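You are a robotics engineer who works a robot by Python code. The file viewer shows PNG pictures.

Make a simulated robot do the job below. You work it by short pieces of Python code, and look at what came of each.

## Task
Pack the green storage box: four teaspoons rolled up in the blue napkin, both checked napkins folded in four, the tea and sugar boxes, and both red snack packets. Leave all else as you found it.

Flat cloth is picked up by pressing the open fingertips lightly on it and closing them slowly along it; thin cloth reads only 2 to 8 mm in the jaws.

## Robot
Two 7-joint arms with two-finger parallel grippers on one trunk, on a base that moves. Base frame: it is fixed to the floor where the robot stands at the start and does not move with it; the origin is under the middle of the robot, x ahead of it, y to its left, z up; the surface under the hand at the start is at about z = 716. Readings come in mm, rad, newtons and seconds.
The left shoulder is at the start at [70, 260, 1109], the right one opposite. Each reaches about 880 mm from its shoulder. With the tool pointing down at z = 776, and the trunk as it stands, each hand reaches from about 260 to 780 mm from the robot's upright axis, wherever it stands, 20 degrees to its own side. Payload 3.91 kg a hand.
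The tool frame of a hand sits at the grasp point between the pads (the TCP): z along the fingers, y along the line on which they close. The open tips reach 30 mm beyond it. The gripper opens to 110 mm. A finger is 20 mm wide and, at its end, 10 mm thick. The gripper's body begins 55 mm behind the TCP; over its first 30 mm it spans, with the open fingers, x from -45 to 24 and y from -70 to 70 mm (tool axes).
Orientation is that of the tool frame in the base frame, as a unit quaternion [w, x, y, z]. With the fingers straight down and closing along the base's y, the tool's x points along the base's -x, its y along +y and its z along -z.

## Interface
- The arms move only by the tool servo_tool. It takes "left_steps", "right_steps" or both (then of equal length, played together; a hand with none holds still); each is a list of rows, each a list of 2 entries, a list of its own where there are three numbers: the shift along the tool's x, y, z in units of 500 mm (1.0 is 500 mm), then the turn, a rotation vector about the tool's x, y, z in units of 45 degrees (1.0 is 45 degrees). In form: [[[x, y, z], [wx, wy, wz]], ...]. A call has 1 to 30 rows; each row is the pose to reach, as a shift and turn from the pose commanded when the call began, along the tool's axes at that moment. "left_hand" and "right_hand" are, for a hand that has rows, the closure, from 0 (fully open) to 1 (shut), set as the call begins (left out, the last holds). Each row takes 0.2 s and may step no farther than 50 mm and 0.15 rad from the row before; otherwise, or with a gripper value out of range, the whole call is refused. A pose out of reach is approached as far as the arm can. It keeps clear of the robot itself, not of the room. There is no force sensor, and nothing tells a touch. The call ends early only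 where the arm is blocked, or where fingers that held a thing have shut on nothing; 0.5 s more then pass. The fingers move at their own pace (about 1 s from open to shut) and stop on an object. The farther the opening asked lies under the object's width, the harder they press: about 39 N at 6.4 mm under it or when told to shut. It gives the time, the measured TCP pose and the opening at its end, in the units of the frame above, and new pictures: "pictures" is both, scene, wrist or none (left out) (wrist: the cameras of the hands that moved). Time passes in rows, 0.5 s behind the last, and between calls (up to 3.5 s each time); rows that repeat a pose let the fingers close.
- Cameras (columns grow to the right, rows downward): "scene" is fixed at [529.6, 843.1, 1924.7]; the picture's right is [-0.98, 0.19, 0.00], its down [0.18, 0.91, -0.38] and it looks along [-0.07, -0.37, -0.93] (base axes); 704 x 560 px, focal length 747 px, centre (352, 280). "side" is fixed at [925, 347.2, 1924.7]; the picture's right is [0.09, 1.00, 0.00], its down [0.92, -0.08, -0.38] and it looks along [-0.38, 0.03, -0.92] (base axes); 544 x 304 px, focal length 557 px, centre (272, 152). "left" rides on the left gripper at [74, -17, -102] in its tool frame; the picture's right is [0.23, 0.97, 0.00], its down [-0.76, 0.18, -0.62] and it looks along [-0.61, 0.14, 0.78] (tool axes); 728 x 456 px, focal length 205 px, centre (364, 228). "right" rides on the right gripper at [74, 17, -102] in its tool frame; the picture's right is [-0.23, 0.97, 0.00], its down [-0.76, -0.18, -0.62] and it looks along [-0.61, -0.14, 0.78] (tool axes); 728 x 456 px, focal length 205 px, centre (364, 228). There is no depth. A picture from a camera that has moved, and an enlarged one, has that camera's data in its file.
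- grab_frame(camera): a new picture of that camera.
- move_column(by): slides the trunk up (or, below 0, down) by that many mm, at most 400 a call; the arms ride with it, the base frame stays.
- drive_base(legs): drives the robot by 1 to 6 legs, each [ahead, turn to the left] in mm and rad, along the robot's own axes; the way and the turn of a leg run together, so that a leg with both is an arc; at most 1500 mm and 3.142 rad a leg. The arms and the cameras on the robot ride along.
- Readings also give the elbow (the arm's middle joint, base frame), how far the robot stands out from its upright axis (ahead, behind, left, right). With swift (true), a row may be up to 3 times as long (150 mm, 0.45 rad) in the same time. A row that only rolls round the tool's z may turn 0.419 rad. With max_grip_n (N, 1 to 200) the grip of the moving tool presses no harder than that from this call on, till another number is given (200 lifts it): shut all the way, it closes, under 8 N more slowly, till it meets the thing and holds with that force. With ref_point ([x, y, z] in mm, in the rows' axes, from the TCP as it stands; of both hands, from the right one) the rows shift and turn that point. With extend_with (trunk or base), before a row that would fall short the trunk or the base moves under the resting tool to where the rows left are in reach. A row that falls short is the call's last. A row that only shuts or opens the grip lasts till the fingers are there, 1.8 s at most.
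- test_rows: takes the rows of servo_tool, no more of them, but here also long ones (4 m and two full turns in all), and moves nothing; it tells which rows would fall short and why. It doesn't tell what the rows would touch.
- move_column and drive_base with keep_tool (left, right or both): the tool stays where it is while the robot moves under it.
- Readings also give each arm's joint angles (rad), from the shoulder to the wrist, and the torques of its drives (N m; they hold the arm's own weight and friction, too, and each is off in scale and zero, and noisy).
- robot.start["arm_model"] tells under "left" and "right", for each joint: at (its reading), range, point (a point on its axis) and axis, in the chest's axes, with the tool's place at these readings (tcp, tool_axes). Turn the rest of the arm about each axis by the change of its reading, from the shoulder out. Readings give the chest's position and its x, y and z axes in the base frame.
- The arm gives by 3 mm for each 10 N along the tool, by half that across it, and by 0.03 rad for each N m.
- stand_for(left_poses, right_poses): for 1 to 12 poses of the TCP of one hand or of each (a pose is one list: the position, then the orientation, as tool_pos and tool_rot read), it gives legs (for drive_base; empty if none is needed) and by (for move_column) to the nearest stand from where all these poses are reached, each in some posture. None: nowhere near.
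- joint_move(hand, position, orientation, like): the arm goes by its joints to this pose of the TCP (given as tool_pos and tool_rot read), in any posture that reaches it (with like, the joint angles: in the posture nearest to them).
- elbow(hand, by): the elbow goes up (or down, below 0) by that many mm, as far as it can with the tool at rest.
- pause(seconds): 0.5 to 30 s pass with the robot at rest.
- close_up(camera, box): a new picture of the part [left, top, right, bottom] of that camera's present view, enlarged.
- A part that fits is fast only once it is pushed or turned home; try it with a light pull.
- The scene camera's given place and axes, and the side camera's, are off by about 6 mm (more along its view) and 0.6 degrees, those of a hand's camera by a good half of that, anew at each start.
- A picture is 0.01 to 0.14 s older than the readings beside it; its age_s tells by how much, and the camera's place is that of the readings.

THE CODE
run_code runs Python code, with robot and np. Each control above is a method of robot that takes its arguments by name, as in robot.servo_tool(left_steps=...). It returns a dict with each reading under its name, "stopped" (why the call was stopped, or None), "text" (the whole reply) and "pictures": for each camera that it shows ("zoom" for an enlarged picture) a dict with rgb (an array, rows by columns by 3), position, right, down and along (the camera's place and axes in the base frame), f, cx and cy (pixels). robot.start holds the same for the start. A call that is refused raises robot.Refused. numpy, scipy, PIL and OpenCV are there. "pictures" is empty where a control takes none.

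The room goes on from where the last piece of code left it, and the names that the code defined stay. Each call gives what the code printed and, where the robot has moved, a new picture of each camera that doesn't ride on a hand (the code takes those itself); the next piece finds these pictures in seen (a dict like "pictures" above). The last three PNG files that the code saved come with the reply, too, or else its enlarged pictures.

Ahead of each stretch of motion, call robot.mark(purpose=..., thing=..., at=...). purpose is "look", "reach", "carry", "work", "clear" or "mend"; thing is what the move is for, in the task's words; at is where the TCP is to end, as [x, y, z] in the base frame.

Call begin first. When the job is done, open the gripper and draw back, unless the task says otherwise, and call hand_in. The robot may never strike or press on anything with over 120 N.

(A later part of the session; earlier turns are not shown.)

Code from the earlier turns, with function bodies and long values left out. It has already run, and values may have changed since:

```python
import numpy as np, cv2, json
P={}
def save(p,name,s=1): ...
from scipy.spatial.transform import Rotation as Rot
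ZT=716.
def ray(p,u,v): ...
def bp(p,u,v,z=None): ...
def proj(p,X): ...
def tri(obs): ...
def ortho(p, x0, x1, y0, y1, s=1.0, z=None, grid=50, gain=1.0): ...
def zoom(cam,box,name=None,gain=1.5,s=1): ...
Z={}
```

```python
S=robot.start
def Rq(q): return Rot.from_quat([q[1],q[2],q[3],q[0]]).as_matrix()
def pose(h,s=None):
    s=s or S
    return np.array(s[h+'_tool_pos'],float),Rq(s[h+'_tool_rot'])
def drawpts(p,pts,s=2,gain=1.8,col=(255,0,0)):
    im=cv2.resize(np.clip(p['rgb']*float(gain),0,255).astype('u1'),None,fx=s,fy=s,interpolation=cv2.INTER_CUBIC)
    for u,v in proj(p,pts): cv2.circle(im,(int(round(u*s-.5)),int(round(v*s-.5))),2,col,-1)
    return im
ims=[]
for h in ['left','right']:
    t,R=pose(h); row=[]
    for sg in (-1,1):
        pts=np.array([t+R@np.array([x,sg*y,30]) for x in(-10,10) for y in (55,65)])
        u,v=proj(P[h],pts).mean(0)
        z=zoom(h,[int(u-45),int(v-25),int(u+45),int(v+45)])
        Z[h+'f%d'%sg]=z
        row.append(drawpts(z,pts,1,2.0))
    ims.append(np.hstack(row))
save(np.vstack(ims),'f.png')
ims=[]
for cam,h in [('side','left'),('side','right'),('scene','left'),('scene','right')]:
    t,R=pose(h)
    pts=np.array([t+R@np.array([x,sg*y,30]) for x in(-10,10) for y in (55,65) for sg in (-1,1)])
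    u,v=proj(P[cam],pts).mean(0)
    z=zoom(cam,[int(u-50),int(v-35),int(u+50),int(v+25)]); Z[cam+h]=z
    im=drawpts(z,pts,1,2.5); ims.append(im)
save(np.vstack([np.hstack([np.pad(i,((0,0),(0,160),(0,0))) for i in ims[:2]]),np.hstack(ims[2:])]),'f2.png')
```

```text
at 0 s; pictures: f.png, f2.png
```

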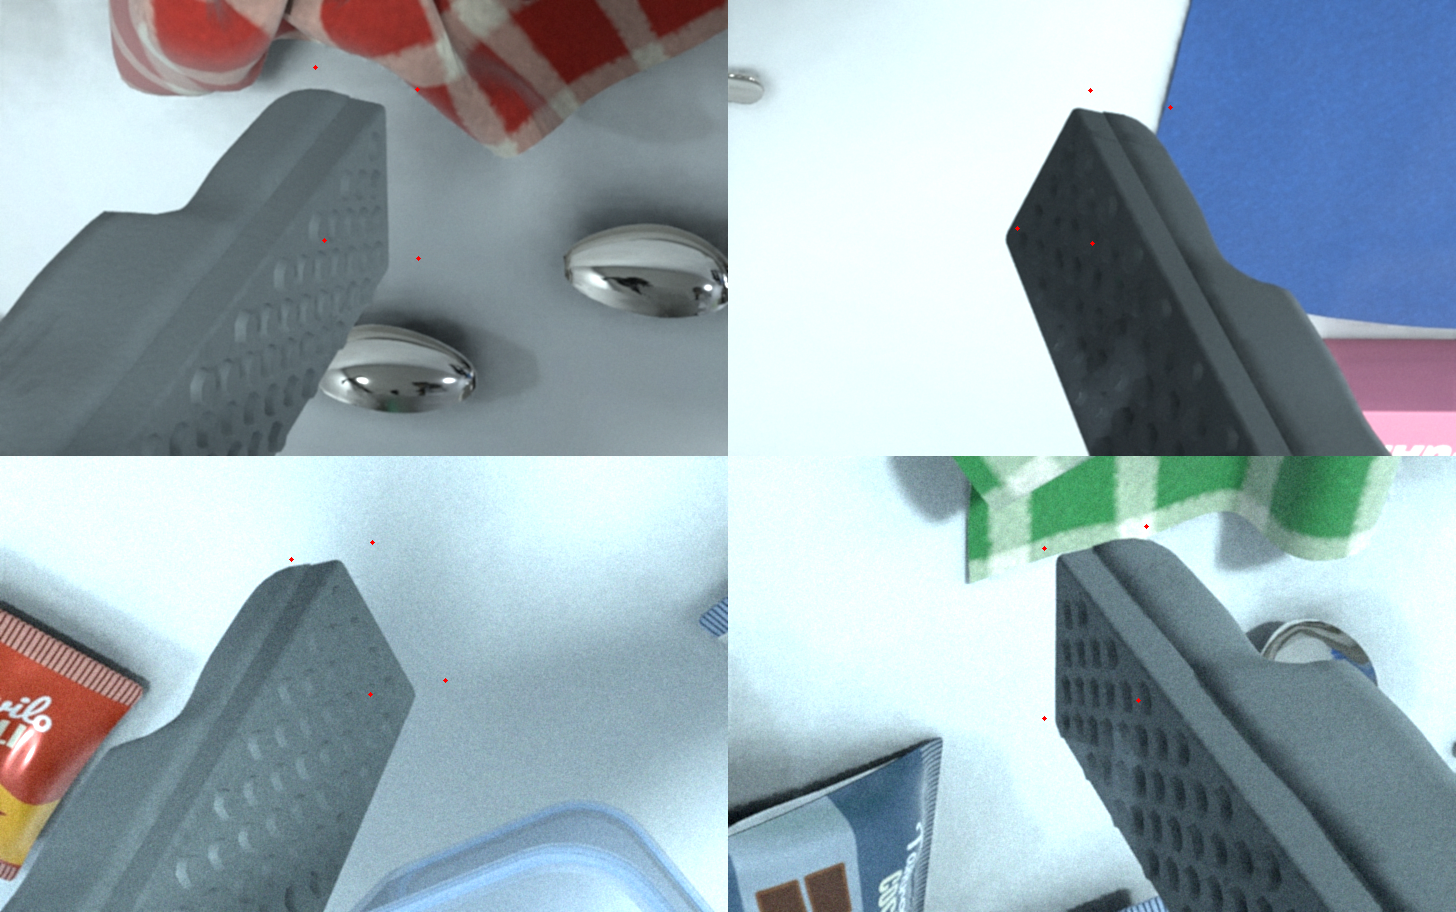

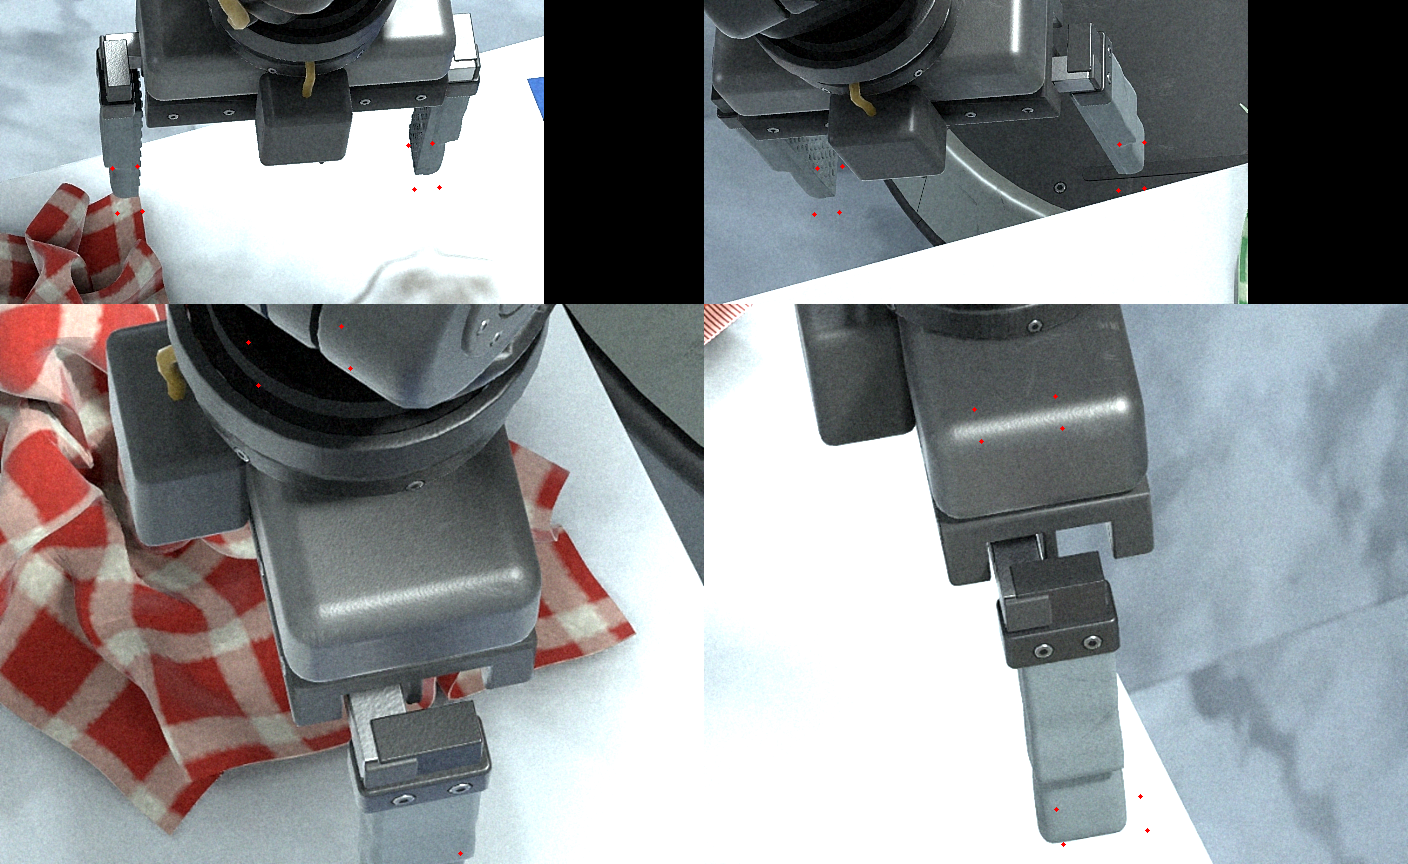

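```python
def patch(cam,X,half=25,s=4,gain=1.7,pz=None):
    p=P[cam]; X=np.array(X,float)
    c=np.array([X+[dx,dy,0] for dx in(-half,half) for dy in (-half,half)])
    uv=proj(p,c); H,W=p['rgb'].shape[:2]; u,v=proj(p,X)
    if not(0<u<W and 0<v<H) or (X-p['position'])@p['along']<0: return np.zeros((2*half*s,2*half*s,3),'u1'),None
    lo=np.maximum(uv.min(0)-3,0);hi=np.minimum(uv.max(0)+3,[W,H])
    z=zoom(cam,[int(lo[0]),int(lo[1]),int(hi[0]),int(hi[1])])
    im=ortho(z,X[0]-half,X[0]+half,X[1]-half,X[1]+half,s,z=X[2],grid=0,gain=gain)
    return im,z
F0={'B1':(301,612,717),'B2':(257,828,717),'B3':(532,880,717),'B4':(573,663,717),'T':(234,827,716),'R1':(380,272,718),'R3':(460,440,718),'G':(530,120,718),'S1':(527,536,718),'S2':(606,242,718),'S3':(628,386,718),'S4':(686,236,718),'ST':(418,505,716),'CH':(556,-200,722)}
cams=['scene','side','left','right']
keys=list(F0)
for k in range(2):
    cols=[]
    for n in keys[7*k:7*k+7]:
        col=[]
        for c in cams:
            im,_=patch(c,F0[n]); im=im.copy(); cv2.putText(im,n+' '+c,(3,14),0,.45,(255,255,0),1); im[:,0]=255; im[0]=255; col.append(im)
        cols.append(np.vstack(col))
    save(np.hstack(cols),'m%d.png'%k)
```

```text
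at 0 s; pictures: m0.png, m1.png
```

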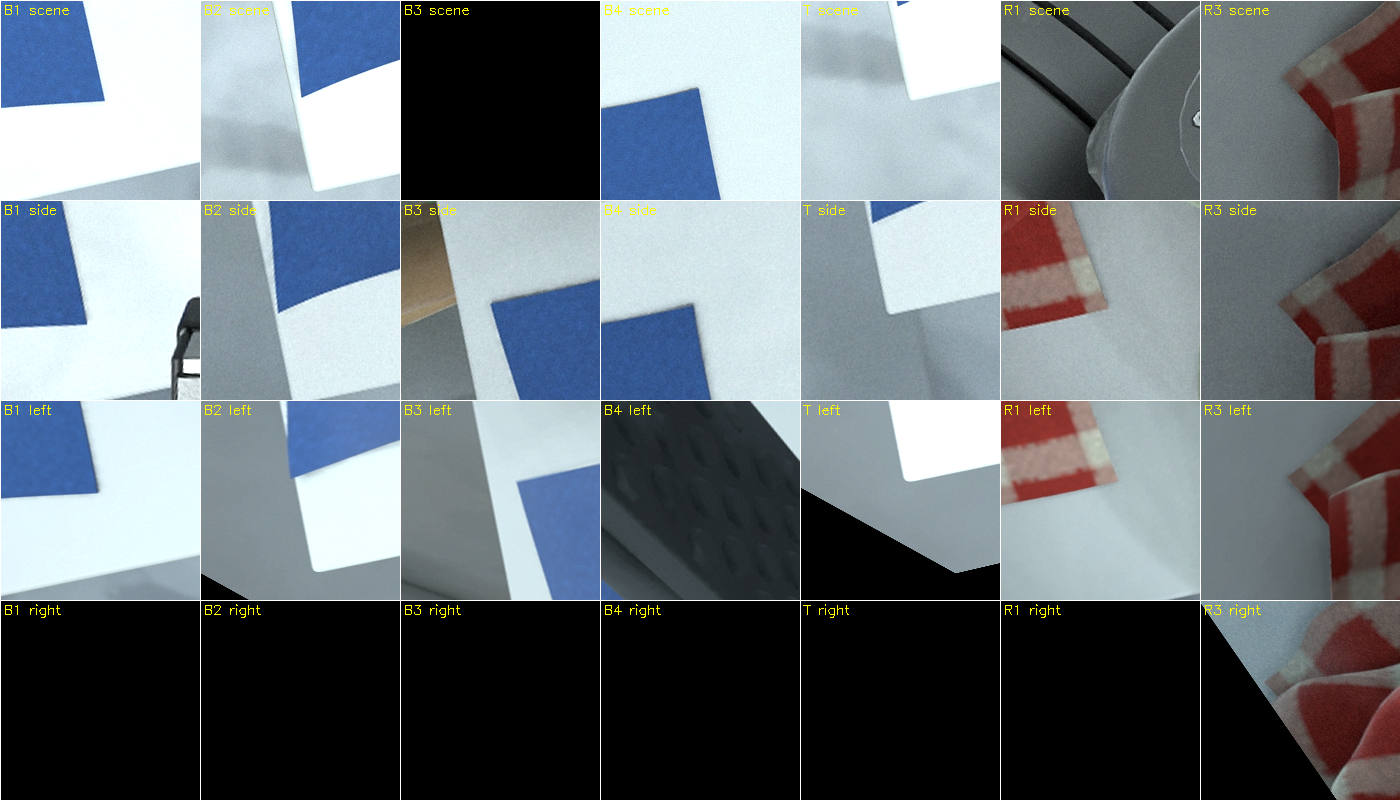

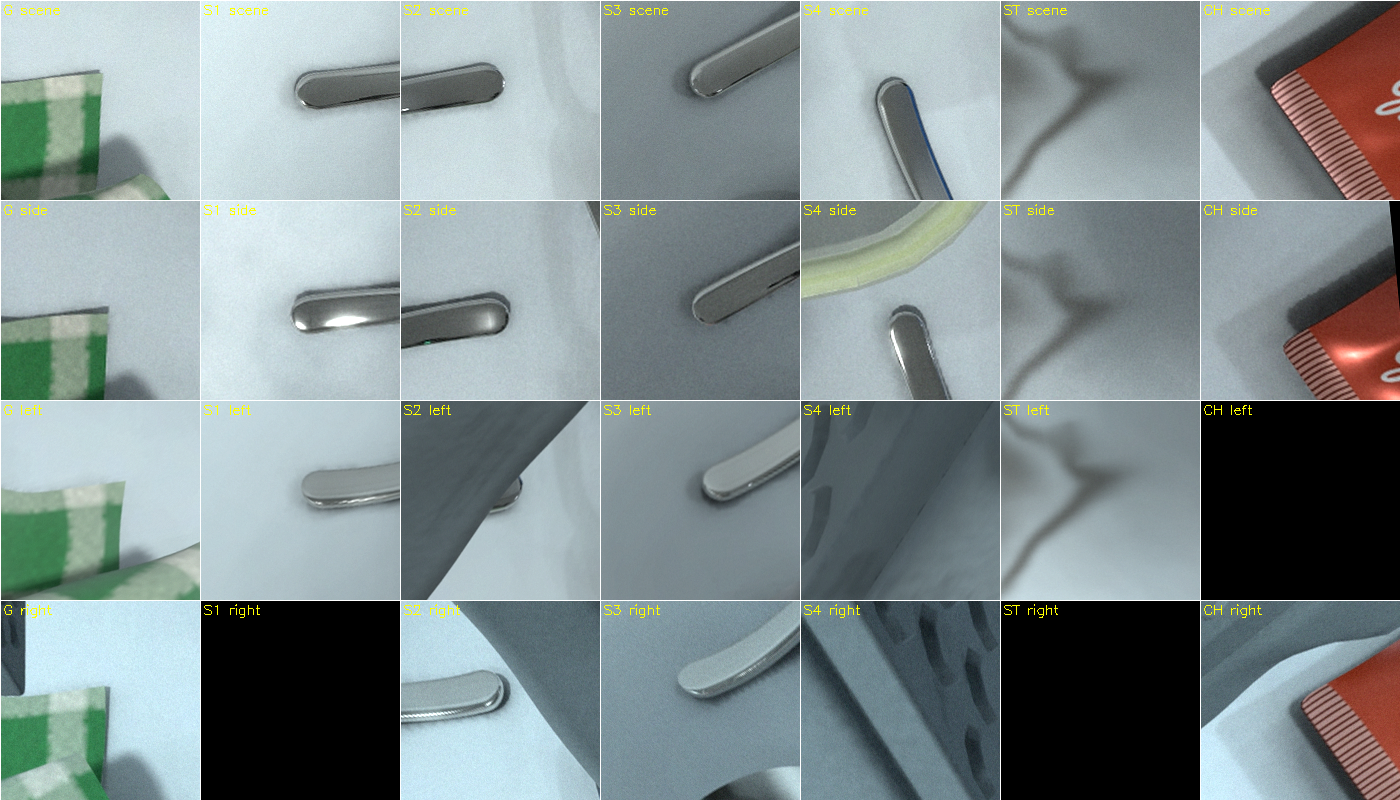

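```python
from scipy.optimize import least_squares
rd={'B1':{'scene':(104,100),'side':(87,124),'left':(98,92)},
'B2':{'scene':(102,97),'side':(78,113),'left':(91,79)},
'B3':{'side':(91,103),'left':(116,82)},
'B4':{'scene':(98,88),'side':(93,104)},
'T':{'scene':(110,100),'side':(88,115),'left':(105,82)},
'R1':{'side':(108,108),'left':(118,81)},
'R3':{'scene':(82,77),'side':(79,103),'left':(85,76),'right':(65,82)},
'G':{'scene':(101,73),'side':(108,113),'left':(125,81),'right':(105,87)},
'S1':{'scene':(96,92),'side':(93,118),'left':(102,86)},
'S2':{'scene':(104,82),'side':(107,117),'right':(101,86)},
'S3':{'scene':(92,85),'side':(94,112),'left':(103,85),'right':(79,84)},
'S4':{'scene':(91,82),'side':(105,113)},
'ST':{'scene':(90,80),'side':(87,109),'left':(98,77)},
'CH':{'scene':(71,89),'side':(83,146),'right':(103,100)}}
# observation: cam, nominal cam position, nominal ray, tool rot (or I), feature name or fixed point, sigma mm
OBS=[]
def addobs(cam,p,d,feat,sig,R=None):
    if R is None: R=pose(cam)[1] if cam in('left','right') else np.eye(3)
    OBS.append((cam,np.array(p['position']),d/np.linalg.norm(d),R,feat,sig))
for n,o in rd.items():
    for c,(u,v) in o.items():
        X=np.array(F0[n],float)+[25-v/4,25-u/4,0]
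        addobs(c,P[c],X-P[c]['position'],n,.5 if n[0]!='S' else .8)
def tip(h,x,y): t,R=pose(h); return t+R@np.array([x,y,30.])
for h,sg,x,u,v in [('left',-1,10,385,103),('left',-1,-10,388,272),('left',1,10,347,107),('left',1,-10,277,238),('right',-1,10,340,104),('right',-1,-10,415,236),('right',1,10,330,100),('right',1,-10,329,272)]:
    z=Z[h+'f%d'%sg]; addobs(h,z,ray(z,u,v),tip(h,x,sg*55.3),.5)
for c,h,sg,u,v in [('side','left',-1,139,196),('side','left',1,414,175),('side','right',-1,132,196),('side','right',1,416,174)]:
    z=Z[c+h]; addobs(c,z,ray(z,u,v),tip(h,-10,sg*55.3),1.)
z=Z['sceneright']; addobs('scene',z,ray(z,(1040+1127)/2-704,838-304),tip('right',0,63),1.5)
HP={'B1':(1,.7),'B2':(1,.7),'B3':(1,.7),'B4':(1,.7),'T':(0,.3),'R1':(1.5,1),'R3':(1.5,1),'G':(1.5,1),'S1':(3,1),'S2':(3,1),'S3':(3,1),'S4':(3,1),'ST':(0,.1),'CH':(8,4)}
CAL={c:np.zeros(6) for c in cams}
def solve():
    global ZT,FX
    ks=list(F0)
    def res(x):
        cal=dict(zip(cams,x[:24].reshape(4,6))); zt=x[24]; X=dict(zip(ks,x[25:].reshape(-1,3))); r=[(zt-716)/3]
        for c in cams:
            sp,sr=(6,.008) if c in('scene','side') else (2.5,.005)
            r+=list(cal[c][:3]/sp)+list(cal[c][3:]/sr)
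        for n in ks:
            if n in HP: r.append((X[n][2]-zt-HP[n][0])/HP[n][1])
        for c,o,d,R,f,sg in OBS:
            o2=o+R@cal[c][:3]; d2=Rot.from_rotvec(R@cal[c][3:]).apply(d)
            Q=X[f] if isinstance(f,str) else f
            r+=list(np.cross(Q-o2,d2)/sg)
        return np.array(r)
    x0=np.r_[np.zeros(24),716,np.array([F0[k] for k in ks],float).ravel()]
    s=least_squares(res,x0,x_scale=np.r_[np.tile([1,1,1,.002,.002,.002],4),np.ones(len(x0)-24)],loss='soft_l1')
    cov=np.linalg.inv(s.jac.T@s.jac)
    for c,v in zip(cams,s.x[:24].reshape(4,6)): CAL[c]=v; print(c,v[:3].round(1),np.degrees(v[3:]).round(2))
    FX=dict(zip(ks,s.x[25:].reshape(-1,3)))
    print('zt',s.x[24],np.sqrt(cov[24,24]),'rms',np.sqrt((s.fun**2).mean()),abs(s.fun).max())
    return s
s=solve()
for k in FX: print(k,FX[k].round(1))
```

```text
scene [-1.   5.9  3.1] [-0.14 -0.23 -0.54]
side [ 1.7 -0.4 -0.7] [ 0.07 -0.22  0.04]
left [1.5 1.3 2.1] [-0.28 -0.15 -0.1 ]
right [-1.7  0.5  5.6] [-0.09 -0.06 -0.01]
zt 714.214582440693 0.8857226911679308 rms 0.4052598134323628 2.2512614864516887
B1 [301.9 615.4 715.3]
B2 [260.7 833.3 715.9]
B3 [536.9 883.1 714.8]
B4 [578.2 665.3 715.3]
T [236.7 830.1 714.2]
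R1 [384.5 270.6 715.5]
R3 [465.6 446.2 715.8]
G [533.6 118.8 716.3]
S1 [529.5 538.5 717.2]
S2 [608.7 240.6 717.1]
S3 [631.3 388.3 716.8]
S4 [689.4 236.1 717. ]
ST [422.9 508.9 714.2]
CH [ 553.  -192.5  724.8]
at 0 s; pictures: none, as the robot has not moved
```

```python
ZT=715.
def fix(p,cam,s=None):
    R=pose(cam,s)[1] if cam in('left','right') else np.eye(3)
    Q=Rot.from_rotvec(R@CAL[cam][3:]); q=dict(p)
    q['position']=np.array(p['position'])+R@CAL[cam][:3]
    for k in('right','down','along'): q[k]=Q.apply(p[k])
    q['Rt']=R
    return q
PC={c:fix(P[c],c) for c in cams}
# table edge
im=ortho(PC['side'],380,480,-200,0,4,grid=0).astype(float).mean(2)
pts=[]
for c in range(20,500,40):
    col=cv2.GaussianBlur(im,(0,0),2)[:,c]; r=np.argmin(np.diff(col))+1; pts.append((480-r/4,-c/4))
pts=np.array(pts); print(np.degrees(np.arctan2(pts[:,0]-236.7,830.1-pts[:,1])).round(2))
TH=np.median(np.arctan2(pts[:,0]-236.7,830.1-pts[:,1])); print(TH)
T0=np.array([236.7,830.1,0]); RT=Rot.from_euler('z',TH).as_matrix()
def W(a,b,h=0): return T0+RT@np.array([a,b,0.])+[0,0,ZT+h]
def Tb(X): return (np.array(X)-T0-[0,0,ZT])@RT
def totab(p):
    q=dict(p); q['position']=Tb(p['position'])
    for k in('right','down','along'): q[k]=np.array(p[k])@RT
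    return q
def plan(p,a0,a1,b0,b1,s=2,h=0,grid=50,gain=1.5): return ortho(totab(p),a0,a1,b0,b1,s,z=h,grid=grid,gain=gain)
save(plan(PC['scene'],-50,750,-1200,50,1.15),'o1.png')
save(plan(PC['side'],-50,750,-1200,50,1.15),'o2.png')
print(Tb([0,0,0]))
```

```text
[11.71 11.72 11.7  11.68 11.66 11.67 11.71 11.72 11.69 11.67 11.68 11.69]
0.204007841572081
[-399.96609834 -764.93138266 -715.        ]
at 0 s; pictures: o1.png, o2.png
```

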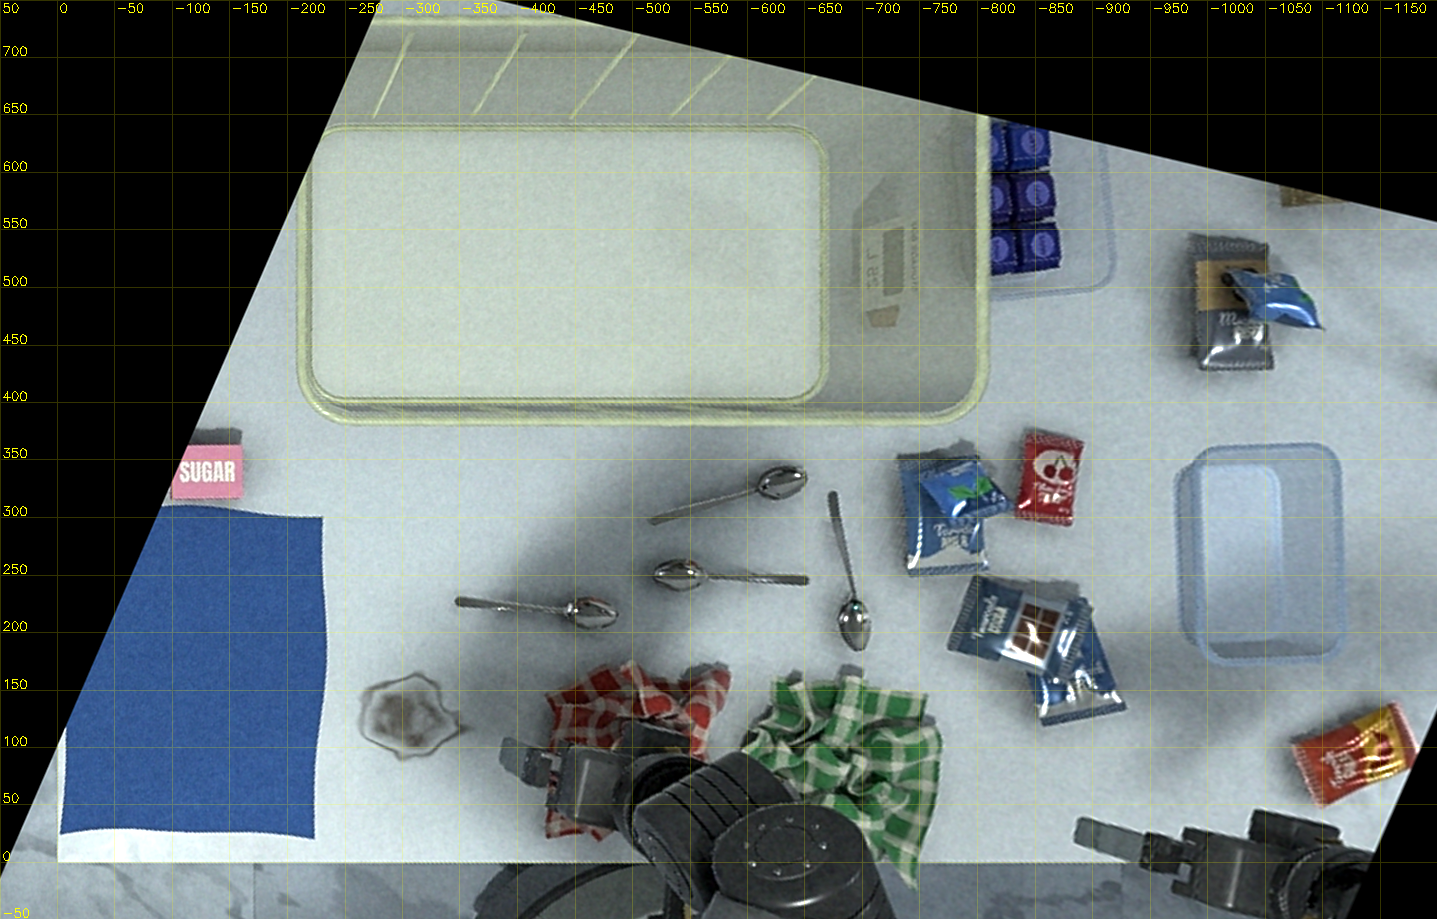

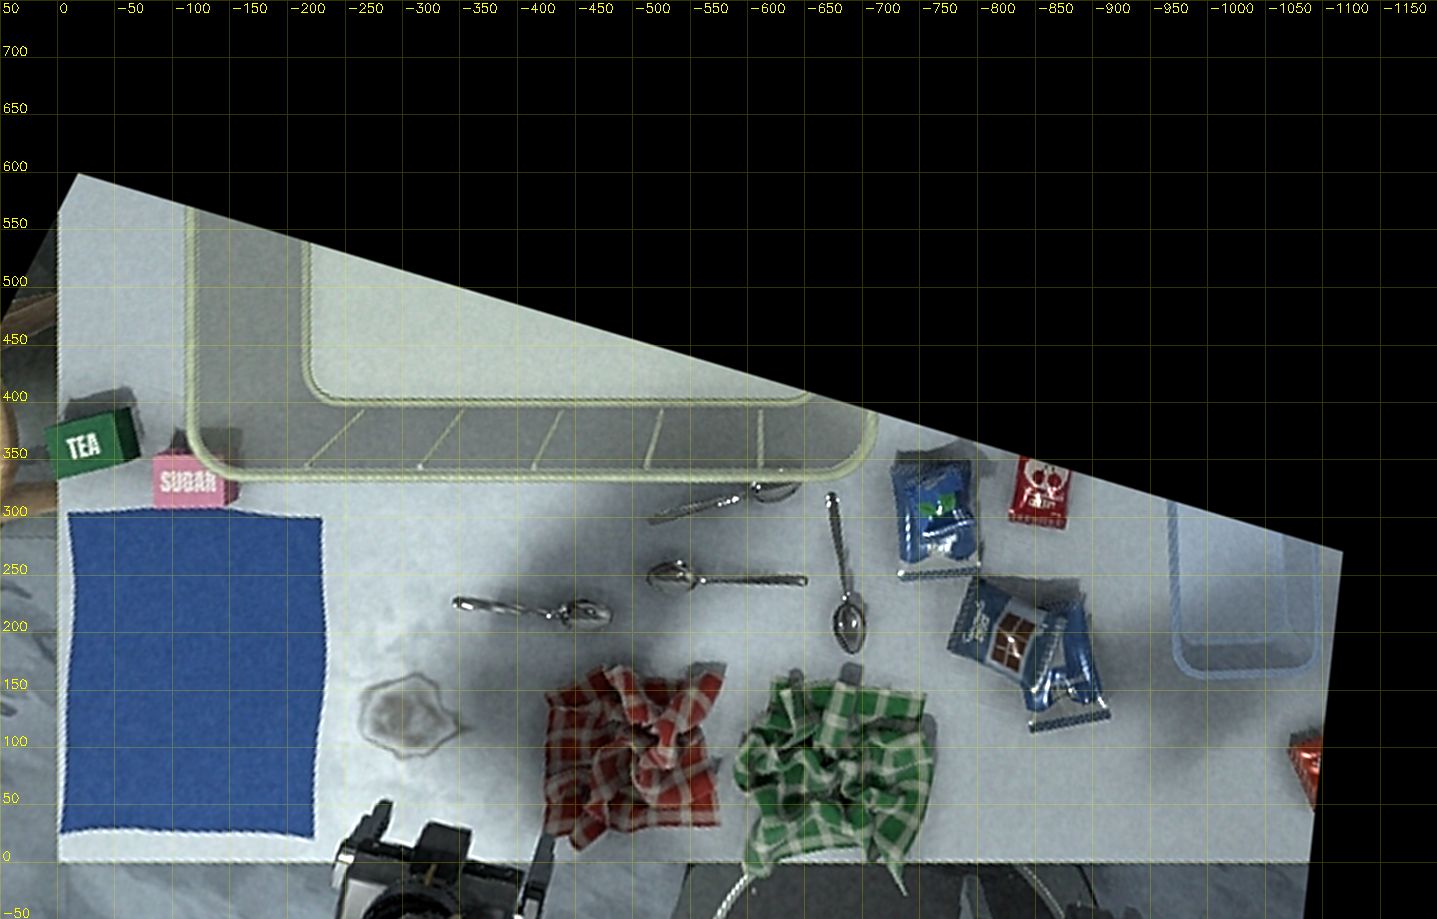

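```python
cs,cd=Tb(PC['scene']['position']),Tb(PC['side']['position']); print(cs,cd)
for h in (140,160,170,180,190,200):
    f=lambda c,v,i: c[i]+(v-c[i])*(c[2]-h)/c[2]
    print(h,'near',f(cs,381,0),f(cd,331,0),'left',f(cs,-208,1),f(cd,-111,1),'right',f(cs,-812,1),f(cd,-714,1),'far',f(cs,735,0))
# arm model
AM=robot.start['arm_model']
def fk(h,q,full=False):
    m=AM[h]; R=np.eye(3); t=np.zeros(3); pts=[];axs=[]
    for i in range(7):
        p=np.array(m['point'][i]); a=np.array(m['axis'][i]); a=a/np.linalg.norm(a)
        pts.append(R@p+t); axs.append(R@a)
        Q=Rot.from_rotvec(a*(q[i]-m['at'][i])).as_matrix()
        t=t+R@(p-Q@p); R=R@Q
    X=R@np.array(m['tcp'])+t; O=R@np.array(m['tool_axes']).T
    return (X,O,np.array(pts),np.array(axs)) if full else (X,O)
print(fk('left',AM['left']['at']))
z=zoom('scene',[170,190,350,400]); zc=fix(z,'scene')
save(plan(zc,160,370,-730,-320,3.4,h=5,grid=20),'o1.png')
z=zoom('side',[170,175,350,280]); zd=fix(z,'side')
save(plan(zd,160,370,-730,-320,3.4,h=5,grid=20),'o2.png')
```

```text
[ 289.67176116  -40.63725189 1212.79562166] [ 577.7819239  -613.06974472 1208.98868855]
140 near 370.45745415811643 359.5771650916914 left -188.68035181126635 -169.1393067828784 right -722.9571449577647 -702.3123507495509 far 683.5931905386801
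160 near 368.95137618070453 363.65961724764736 left -185.9204020700187 -177.44492203757528 right -710.2367370945883 -700.6426865709152 far 676.2493606156344
170 near 368.1983371919986 365.7008433256253 left -184.54042719939486 -181.59772966492375 right -703.8765331630001 -699.8078544815975 far 672.5774456541116
180 near 367.44529820329257 367.7420694036033 left -183.16045232877102 -185.75053729227227 right -697.5163292314119 -698.9730223922796 far 668.9055306925886
190 near 366.6922592145866 369.78329548158126 left -181.78047745814717 -189.90334491962068 right -691.1561252998237 -698.1381903029619 far 665.2336157310658
200 near 365.93922022588066 371.82452155955923 left -180.40050258752336 -194.05615254696914 right -684.7959213682353 -697.3033582136441 far 661.561700769543
(array([ 428.2,  465.8, -174.7]), array([[-1.e+00,  4.e-04,  2.e-04],
       [ 4.e-04,  1.e+00,  4.e-04],
       [-2.e-04,  4.e-04, -1.e+00]]))
at 0 s; pictures: o1.png, o2.png
```

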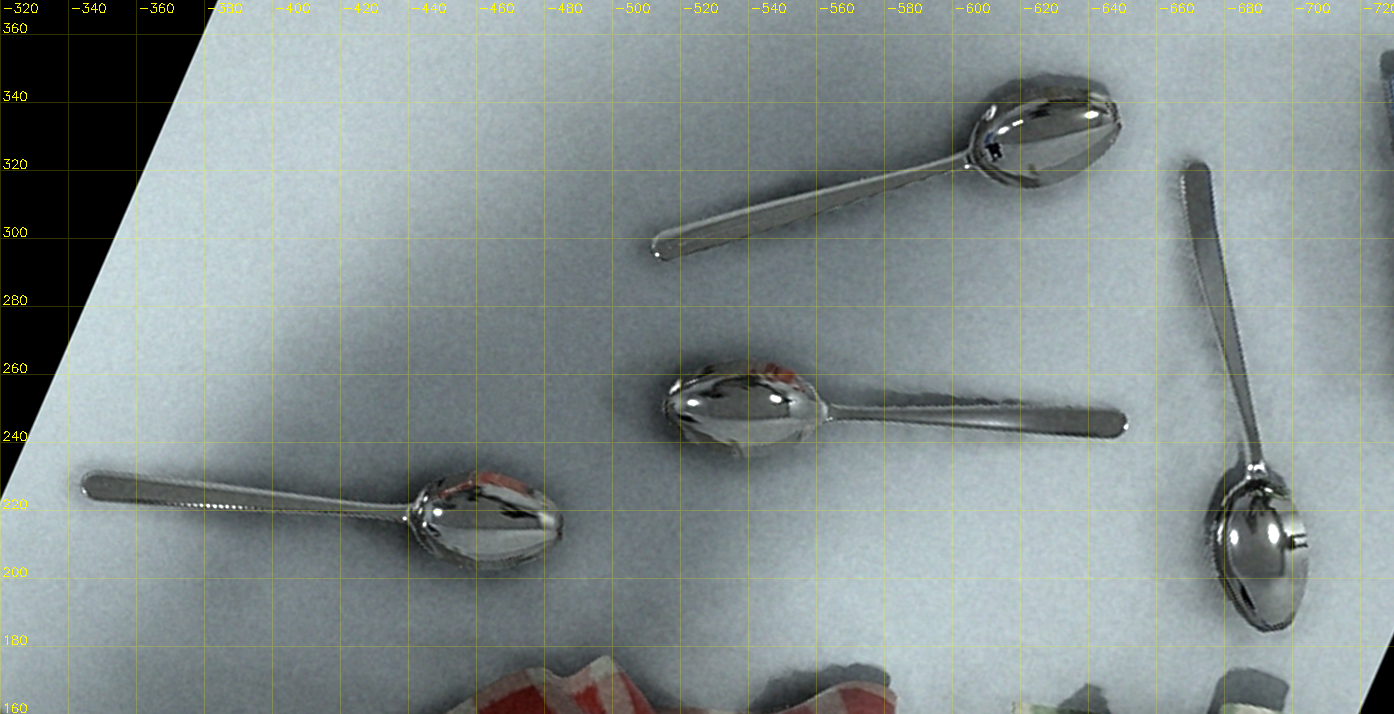

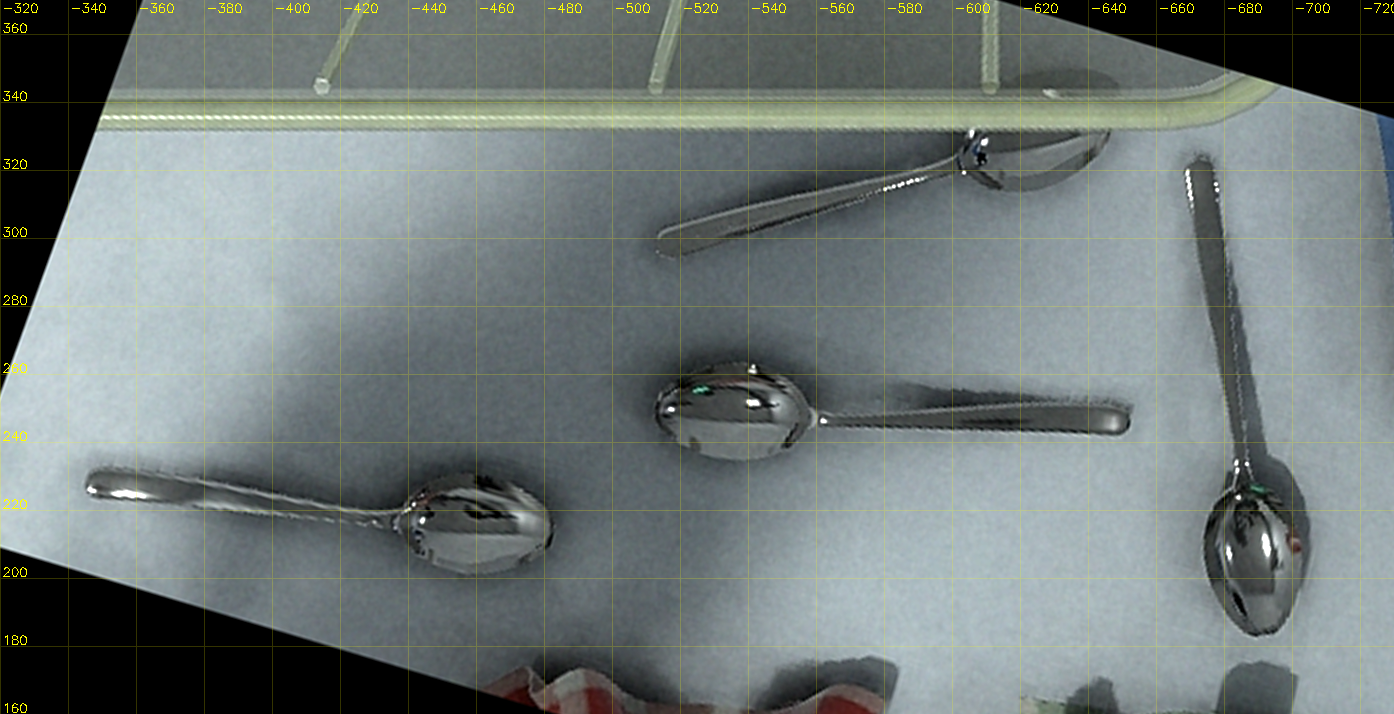

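```python
RD=np.array([[-1.,0,0],[0,1,0],[0,0,-1]])
def ori(yaw=0,pitch=0,roll=0):
    # table-frame orientation. yaw about vertical; pitch>0: fingers point toward +a; roll>0: fingers point toward +b (both about table axes, applied after yaw)
    return Rot.from_euler('x',roll,degrees=True).as_matrix()@Rot.from_euler('y',-pitch,degrees=True).as_matrix()@Rot.from_euler('z',yaw,degrees=True).as_matrix()@RD
def ik(h,X,O,q0,it=60):
    rg=np.array(AM[h]['range']); lo,hi=rg[:,0]+.03,rg[:,1]-.03; q=np.clip(np.array(q0,float),lo,hi); mid=(lo+hi)/2
    for k in range(it):
        x,o,pts,axs=fk(h,q,True)
        e=np.r_[(X-x)/300,Rot.from_matrix(O@o.T).as_rotvec()]
        if np.linalg.norm(e)<1e-3: break
        J=np.vstack([np.cross(axs,x-pts).T/300,axs.T]); w=np.ones(7)
        for _ in range(3):
            Jw=J*w; dq=w*(Jw.T@np.linalg.solve(Jw@Jw.T+.002*np.eye(6),e))
            bad=((q<=lo+1e-6)&(dq<0))|((q>=hi-1e-6)&(dq>0))
            if not bad.any(): break
            w[bad]=0
        q=np.clip(q+dq*min(1,.4/max(abs(dq).max(),1e-9)),lo,hi)
    return q,np.linalg.norm(e)*300
def tochest(stand,tipT,OT):
    a,b,hd,z=stand; Rz=Rot.from_euler('z',hd,degrees=True).as_matrix()
    X=np.array(tipT,float)-OT[:,2]*30
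    return Rz.T@(X-[a,b,z-ZT]),Rz.T@OT
def chk(stand,L,verbose=True):
    out=[]
    for h,tp,O in L:
        X,Oc=tochest(stand,tp,O); q,e=ik(h,X,Oc,AM[h]['at'],120)
        out.append(e)
        if verbose: print(h,tp,round(e,1),q.round(2))
    return np.array(out)
L=[('left',(220,-420,2),ori(85)),('left',(317,-580,2),ori(105,12)),('left',(248,-585,2),ori(-90)),('left',(255,-685,2),ori(0)),('left',(85,-113,5),ori(90)),('left',(85,-113,5),ori(-90)),
('left',(35,-35,0),ori(0,20)),('right',(35,-190,0),ori(0,20)),('left',(120,-35,20),ori(0,-30)),('right',(120,-190,20),ori(0,-30)),
('left',(290,-40,0),ori(0,0)),('right',(290,-195,0),ori(0,0)),('left',(-60,-35,20),ori(0,40)),('right',(-60,-190,20),ori(0,40))]
for st in [(-300,-400,15,1109),(-300,-400,10,1109),(-280,-450,20,1109),(-320,-330,0,1109),(-330,-350,10,1109),(-300,-480,25,1109)]:
    print(st,chk(st,L,False).round(0))
chk((-300,-400,15,1109),L)
```

```text
(-300, -400, 15, 1109) [473. 623. 490. 570. 264. 106.  40.  37. 148.   0. 177.  14.  39. 160.]
(-300, -400, 10, 1109) [453. 601. 466. 538. 257.  79.  27.  53. 115.  24. 140.  45.  46. 167.]
(-280, -450, 20, 1109) [449. 601. 480. 555. 250.  99.  28.  51. 157.   0. 186.  13.  65. 182.]
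(-320, -330, 0, 1109) [531. 608. 461. 534. 294.  76.  44.  41.  86.  45. 106.  72.  76. 149.]
(-330, -350, 10, 1109) [494. 646. 510. 588. 286. 117.  55.  17. 148.   0. 176.  33. 139. 139.]
(-300, -480, 25, 1109) [465. 612. 494. 569. 308. 123.  41.  36. 199.   0. 237.  15.  52. 157.]
left (220, -420, 2) 473.1 [-1.12  2.54  0.24  2.48  0.41 -0.62  2.97]
left (317, -580, 2) 622.5 [-1.12  2.54  0.48  2.48  0.45 -0.88  2.97]
left (248, -585, 2) 489.9 [-1.12  2.54  0.81  2.13 -0.22  0.13  1.11]
left (255, -685, 2) 569.8 [-1.12  2.54  1.18  2.15 -0.58  0.27  2.97]
left (85, -113, 5) 264.5 [-1.12  2.54 -0.28  2.48  0.71 -0.62  2.97]
left (85, -113, 5) 105.6 [-1.12  2.54  0.68  2.21 -0.69 -0.05  1.15]
left (35, -35, 0) 40.3 [-1.12  2.54  0.3   2.36 -0.31 -0.58  2.52]
right (35, -190, 0) 37.3 [ 1.48 -0.37 -1.89  1.67 -1.44 -0.37 -2.39]
left (120, -35, 20) 148.5 [-1.12  2.54  0.69  1.89 -0.93  0.48  2.51]
right (120, -190, 20) 0.0 [ 1.68 -0.35 -2.46  1.04 -0.51  1.01 -2.7 ]
left (290, -40, 0) 176.5 [-1.12  2.54  0.67  1.78 -0.62  0.16  2.45]
right (290, -195, 0) 14.1 [ 1.65 -0.37 -2.54  0.82 -0.73  0.65 -2.97]
left (-60, -35, 20) 39.3 [-0.3   1.17 -0.61  2.48  0.   -0.93  1.04]
right (-60, -190, 20) 159.9 [ 1.48 -0.37 -1.95  1.9  -1.44 -0.57 -2.2 ]
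at 0 s; pictures: none, as the robot has not moved
```

```python
rng=np.random.default_rng(0)
def margin(h,q):
    rg=np.array(AM[h]['range']); return np.minimum(q-rg[:,0],rg[:,1]-q)
def ikall(h,X,O,n=20):
    rg=np.array(AM[h]['range']); out=[]
    for k in range(n):
        q,e=ik(h,X,O,rng.uniform(rg[:,0],rg[:,1]),60)
        if e<1: out.append(q)
    out.sort(key=lambda q:-margin(h,q).min()); return out
import time;t0=time.time()
st=(-300,-400,15,1109)
for h,tp,O in L:
    X,Oc=tochest(st,tp,O); s=ikall(h,X,Oc,16); print(h,tp,len(s))
    for q in s[:3]: print('    ',q.round(2),margin(h,q).min().round(2),fk(h,q,True)[2][3].round(0))
print(time.time()-t0)
```

```text
left (220, -420, 2) 0
left (317, -580, 2) 0
left (248, -585, 2) 0
left (255, -685, 2) 0
left (85, -113, 5) 3
     [ 1.76  0.34 -2.25  2.   -0.93 -0.08 -1.83] 0.31 [432. 364.  48.]
     [ 1.46  0.47 -1.77  1.96 -1.38 -0.18 -1.92] 0.09 [418. 404. -43.]
     [ 1.44  0.47 -1.74  1.96 -1.41 -0.19 -1.92] 0.06 [417. 405. -50.]
left (85, -113, 5) 2
     [ 1.54  0.45 -1.88  1.97 -1.28 -0.16  1.24] 0.19 [422. 399. -22.]
     [ 1.43  0.47 -1.72  1.96 -1.42 -0.19  1.22] 0.05 [416. 405. -53.]
left (35, -35, 0) 5
     [ 1.23  0.87 -1.6   2.34 -1.35 -0.69  2.69] 0.12 [322. 528. -91.]
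     [ 1.76 -0.36  2.46  2.33  0.99 -0.69  2.62] 0.04 [428. 143.  44.]
     [ 1.75 -0.37  2.45  2.33  1.   -0.69  2.62] 0.03 [428. 141.  42.]
right (35, -190, 0) 0
left (120, -35, 20) 2
     [ 1.63  0.17 -2.29  1.14 -1.39  0.67  2.14] 0.08 [447. 300.   3.]
     [ 1.66 -0.37  2.31  1.21  1.2   0.78 -2.6 ] 0.03 [431. 144.  11.]
right (120, -190, 20) 4
     [ 1.62 -0.35 -2.32  0.95 -0.82  0.97 -2.94] 0.06 [ 419. -111.   -3.]
     [ 1.65 -0.35 -2.38  1.   -0.69  0.99 -2.84] 0.06 [ 419. -112.    5.]
     [ 1.69 -0.35 -2.48  1.05 -0.46  1.01 -2.67] 0.05 [ 419. -111.   17.]
left (290, -40, 0) 9
     [ 0.8  -0.08 -0.08  1.09  0.   -1.89 -0.16] 0.12 [ 361.  228. -241.]
     [ 0.8  -0.07 -0.15  1.08  0.19 -1.89 -0.29] 0.12 [ 362.  230. -240.]
     [ 0.83 -0.11  0.14  1.03 -0.57 -1.9   0.27] 0.11 [ 368.  223. -232.]
right (290, -195, 0) 2
     [ 1.   -0.37 -0.15  0.59 -0.83 -1.66  1.49] 0.03 [ 382. -119. -164.]
     [ 1.   -0.37 -0.15  0.59 -0.83 -1.66  1.49] 0.03 [ 382. -119. -164.]
left (-60, -35, 20) 0
right (-60, -190, 20) 0
5.597390413284302
at 0 s; pictures: none, as the robot has not moved
```

```python
def ikm(h,X,O,q0,it=80,mg=.03):
    return ik(h,X,O,q0,it)
seedsL=[[1.76,.34,-2.25,2,-.93,-.08,2.4],[2.2,-.2,-2.3,1.7,-.6,.5,2.5],[1.6,.2,-1.8,1.2,-1.3,.6,2.1],[2.2,-.2,2.3,1.7,.6,.5,2.5],[2.2,-.2,-2.3,1.7,-.6,.5,0.]]
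def reach(X,O,seeds):
    for i,s in enumerate(seeds):
        for d in (0,):
            q,e=ik('left',X,O,s,50)
            if e<1: return i,q
    return None,None
for zc in (1109,1020,940):
    print('chest',zc,' cols y=600..-150 step -50')
    for x in range(750,150,-50):
        row=''
        for y in range(600,-200,-50):
            i,q=reach(np.array([x,y,745.-zc]),ori(90),[s[:6]+[s[6]-1.5] for s in seedsL[:2]]+[[2.2,-.2,-2.3,1.7,-.6,.5,-2.]])
            row+=' #' if i is not None else ' .'
        print(x,row)
print([fk('right',AM['right']['at'],True)[2].round(0)])
```

```text
chest 1109  cols y=600..-150 step -50
750  . . . . . . . . . . . . . . . .
700  . . . . . . # # # . . . . . . .
650  . . # # # # # # # # # # . . . .
600  # # # # # # # # # # # # # . . .
550  # # # # # # # # # # # # # # . .
500  # # # # # # # # # # # # # # # .
450  # # # # # # # # # # # # # # # .
400  # # # # # # # # # # # # # # # .
350  # # # # # # # # # # # # # # # .
300  # # # # # # . . # # # # # # # .
250  # # # # . . . . . . # # # # . .
200  # # # . . . . . . . . # # . . .
chest 1020  cols y=600..-150 step -50
750  . . . . . . . . . . . . . . . .
700  . . . . . # # # # # . . . . . .
650  . . # # # # # # # # # # # . . .
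600  . # # # # # # # # # # # # # . .
550  # # # # # # # # # # # # # # . .
500  # # # # # # # # # # # # # # # .
450  # # # # # # # # # # # # # # # .
400  # # # # # # # # # # # # # # # .
350  . # # # # # # # # # # # # # # .
300  # . . # . . . . . . # # # # # .
250  # # # . . . . . . . . # # # . .
200  # # . . . . . . . . . . # . . .
chest 940  cols y=600..-150 step -50
750  . . . . . . . . . . . . . . . .
700  . . . . . . # # # . . . . . . .
650  . . # # # # # # # # # # # . . .
600  . # # # # # # # # # # # # # . .
550  # # # # # # # # # # # # # # . .
500  # # # # # # # # # # # # # # # .
450  # # # # # # # # # # # # # # # .
400  . # # # # # # # # # # # # # # .
350  . . . # # # . . . # # # # # # .
300  . . . . . . . . . . . # # # # .
250  # . . . . . . . . . . . # # . .
200  # . . . . . . . . . . . # . . .
[array([[  70., -188.,    0.],
       [  70., -260.,    0.],
       [ 154., -235.,   72.],
       [ 360., -153.,  220.],
       [ 420.,   15.,   69.],
       [ 456.,   31.,    2.],
       [ 456.,   31.,  -53.]])]
at 0 s; pictures: none, as the robot has not moved
```

```python
for uv in [(500,0),(544,80)]: print(Tb(bp(PC['side'],*uv,0)))
for uv in [(692,0),(670,28),(565,225),(728,360)]: print(Tb(bp(PC['left'],*uv,0)))
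save(plan(PC['scene'],-1300,300,-1500,500,.6,h=-715,grid=100),'o1.png')
save(plan(PC['side'],-1500,300,-1300,1000,.55,h=-715,grid=100),'o2.png')
```

```text
[-566.03044268  734.84702715 -715.        ]
[-165.05018871  733.66489768 -715.        ]
[-160.67558951  732.8542976  -715.        ]
[ -91.25905687  723.71357094 -715.        ]
[ 816.24158547  925.64677827 -715.        ]
[3099.02292667 4710.94155466 -715.        ]
at 0 s; pictures: o1.png, o2.png
```

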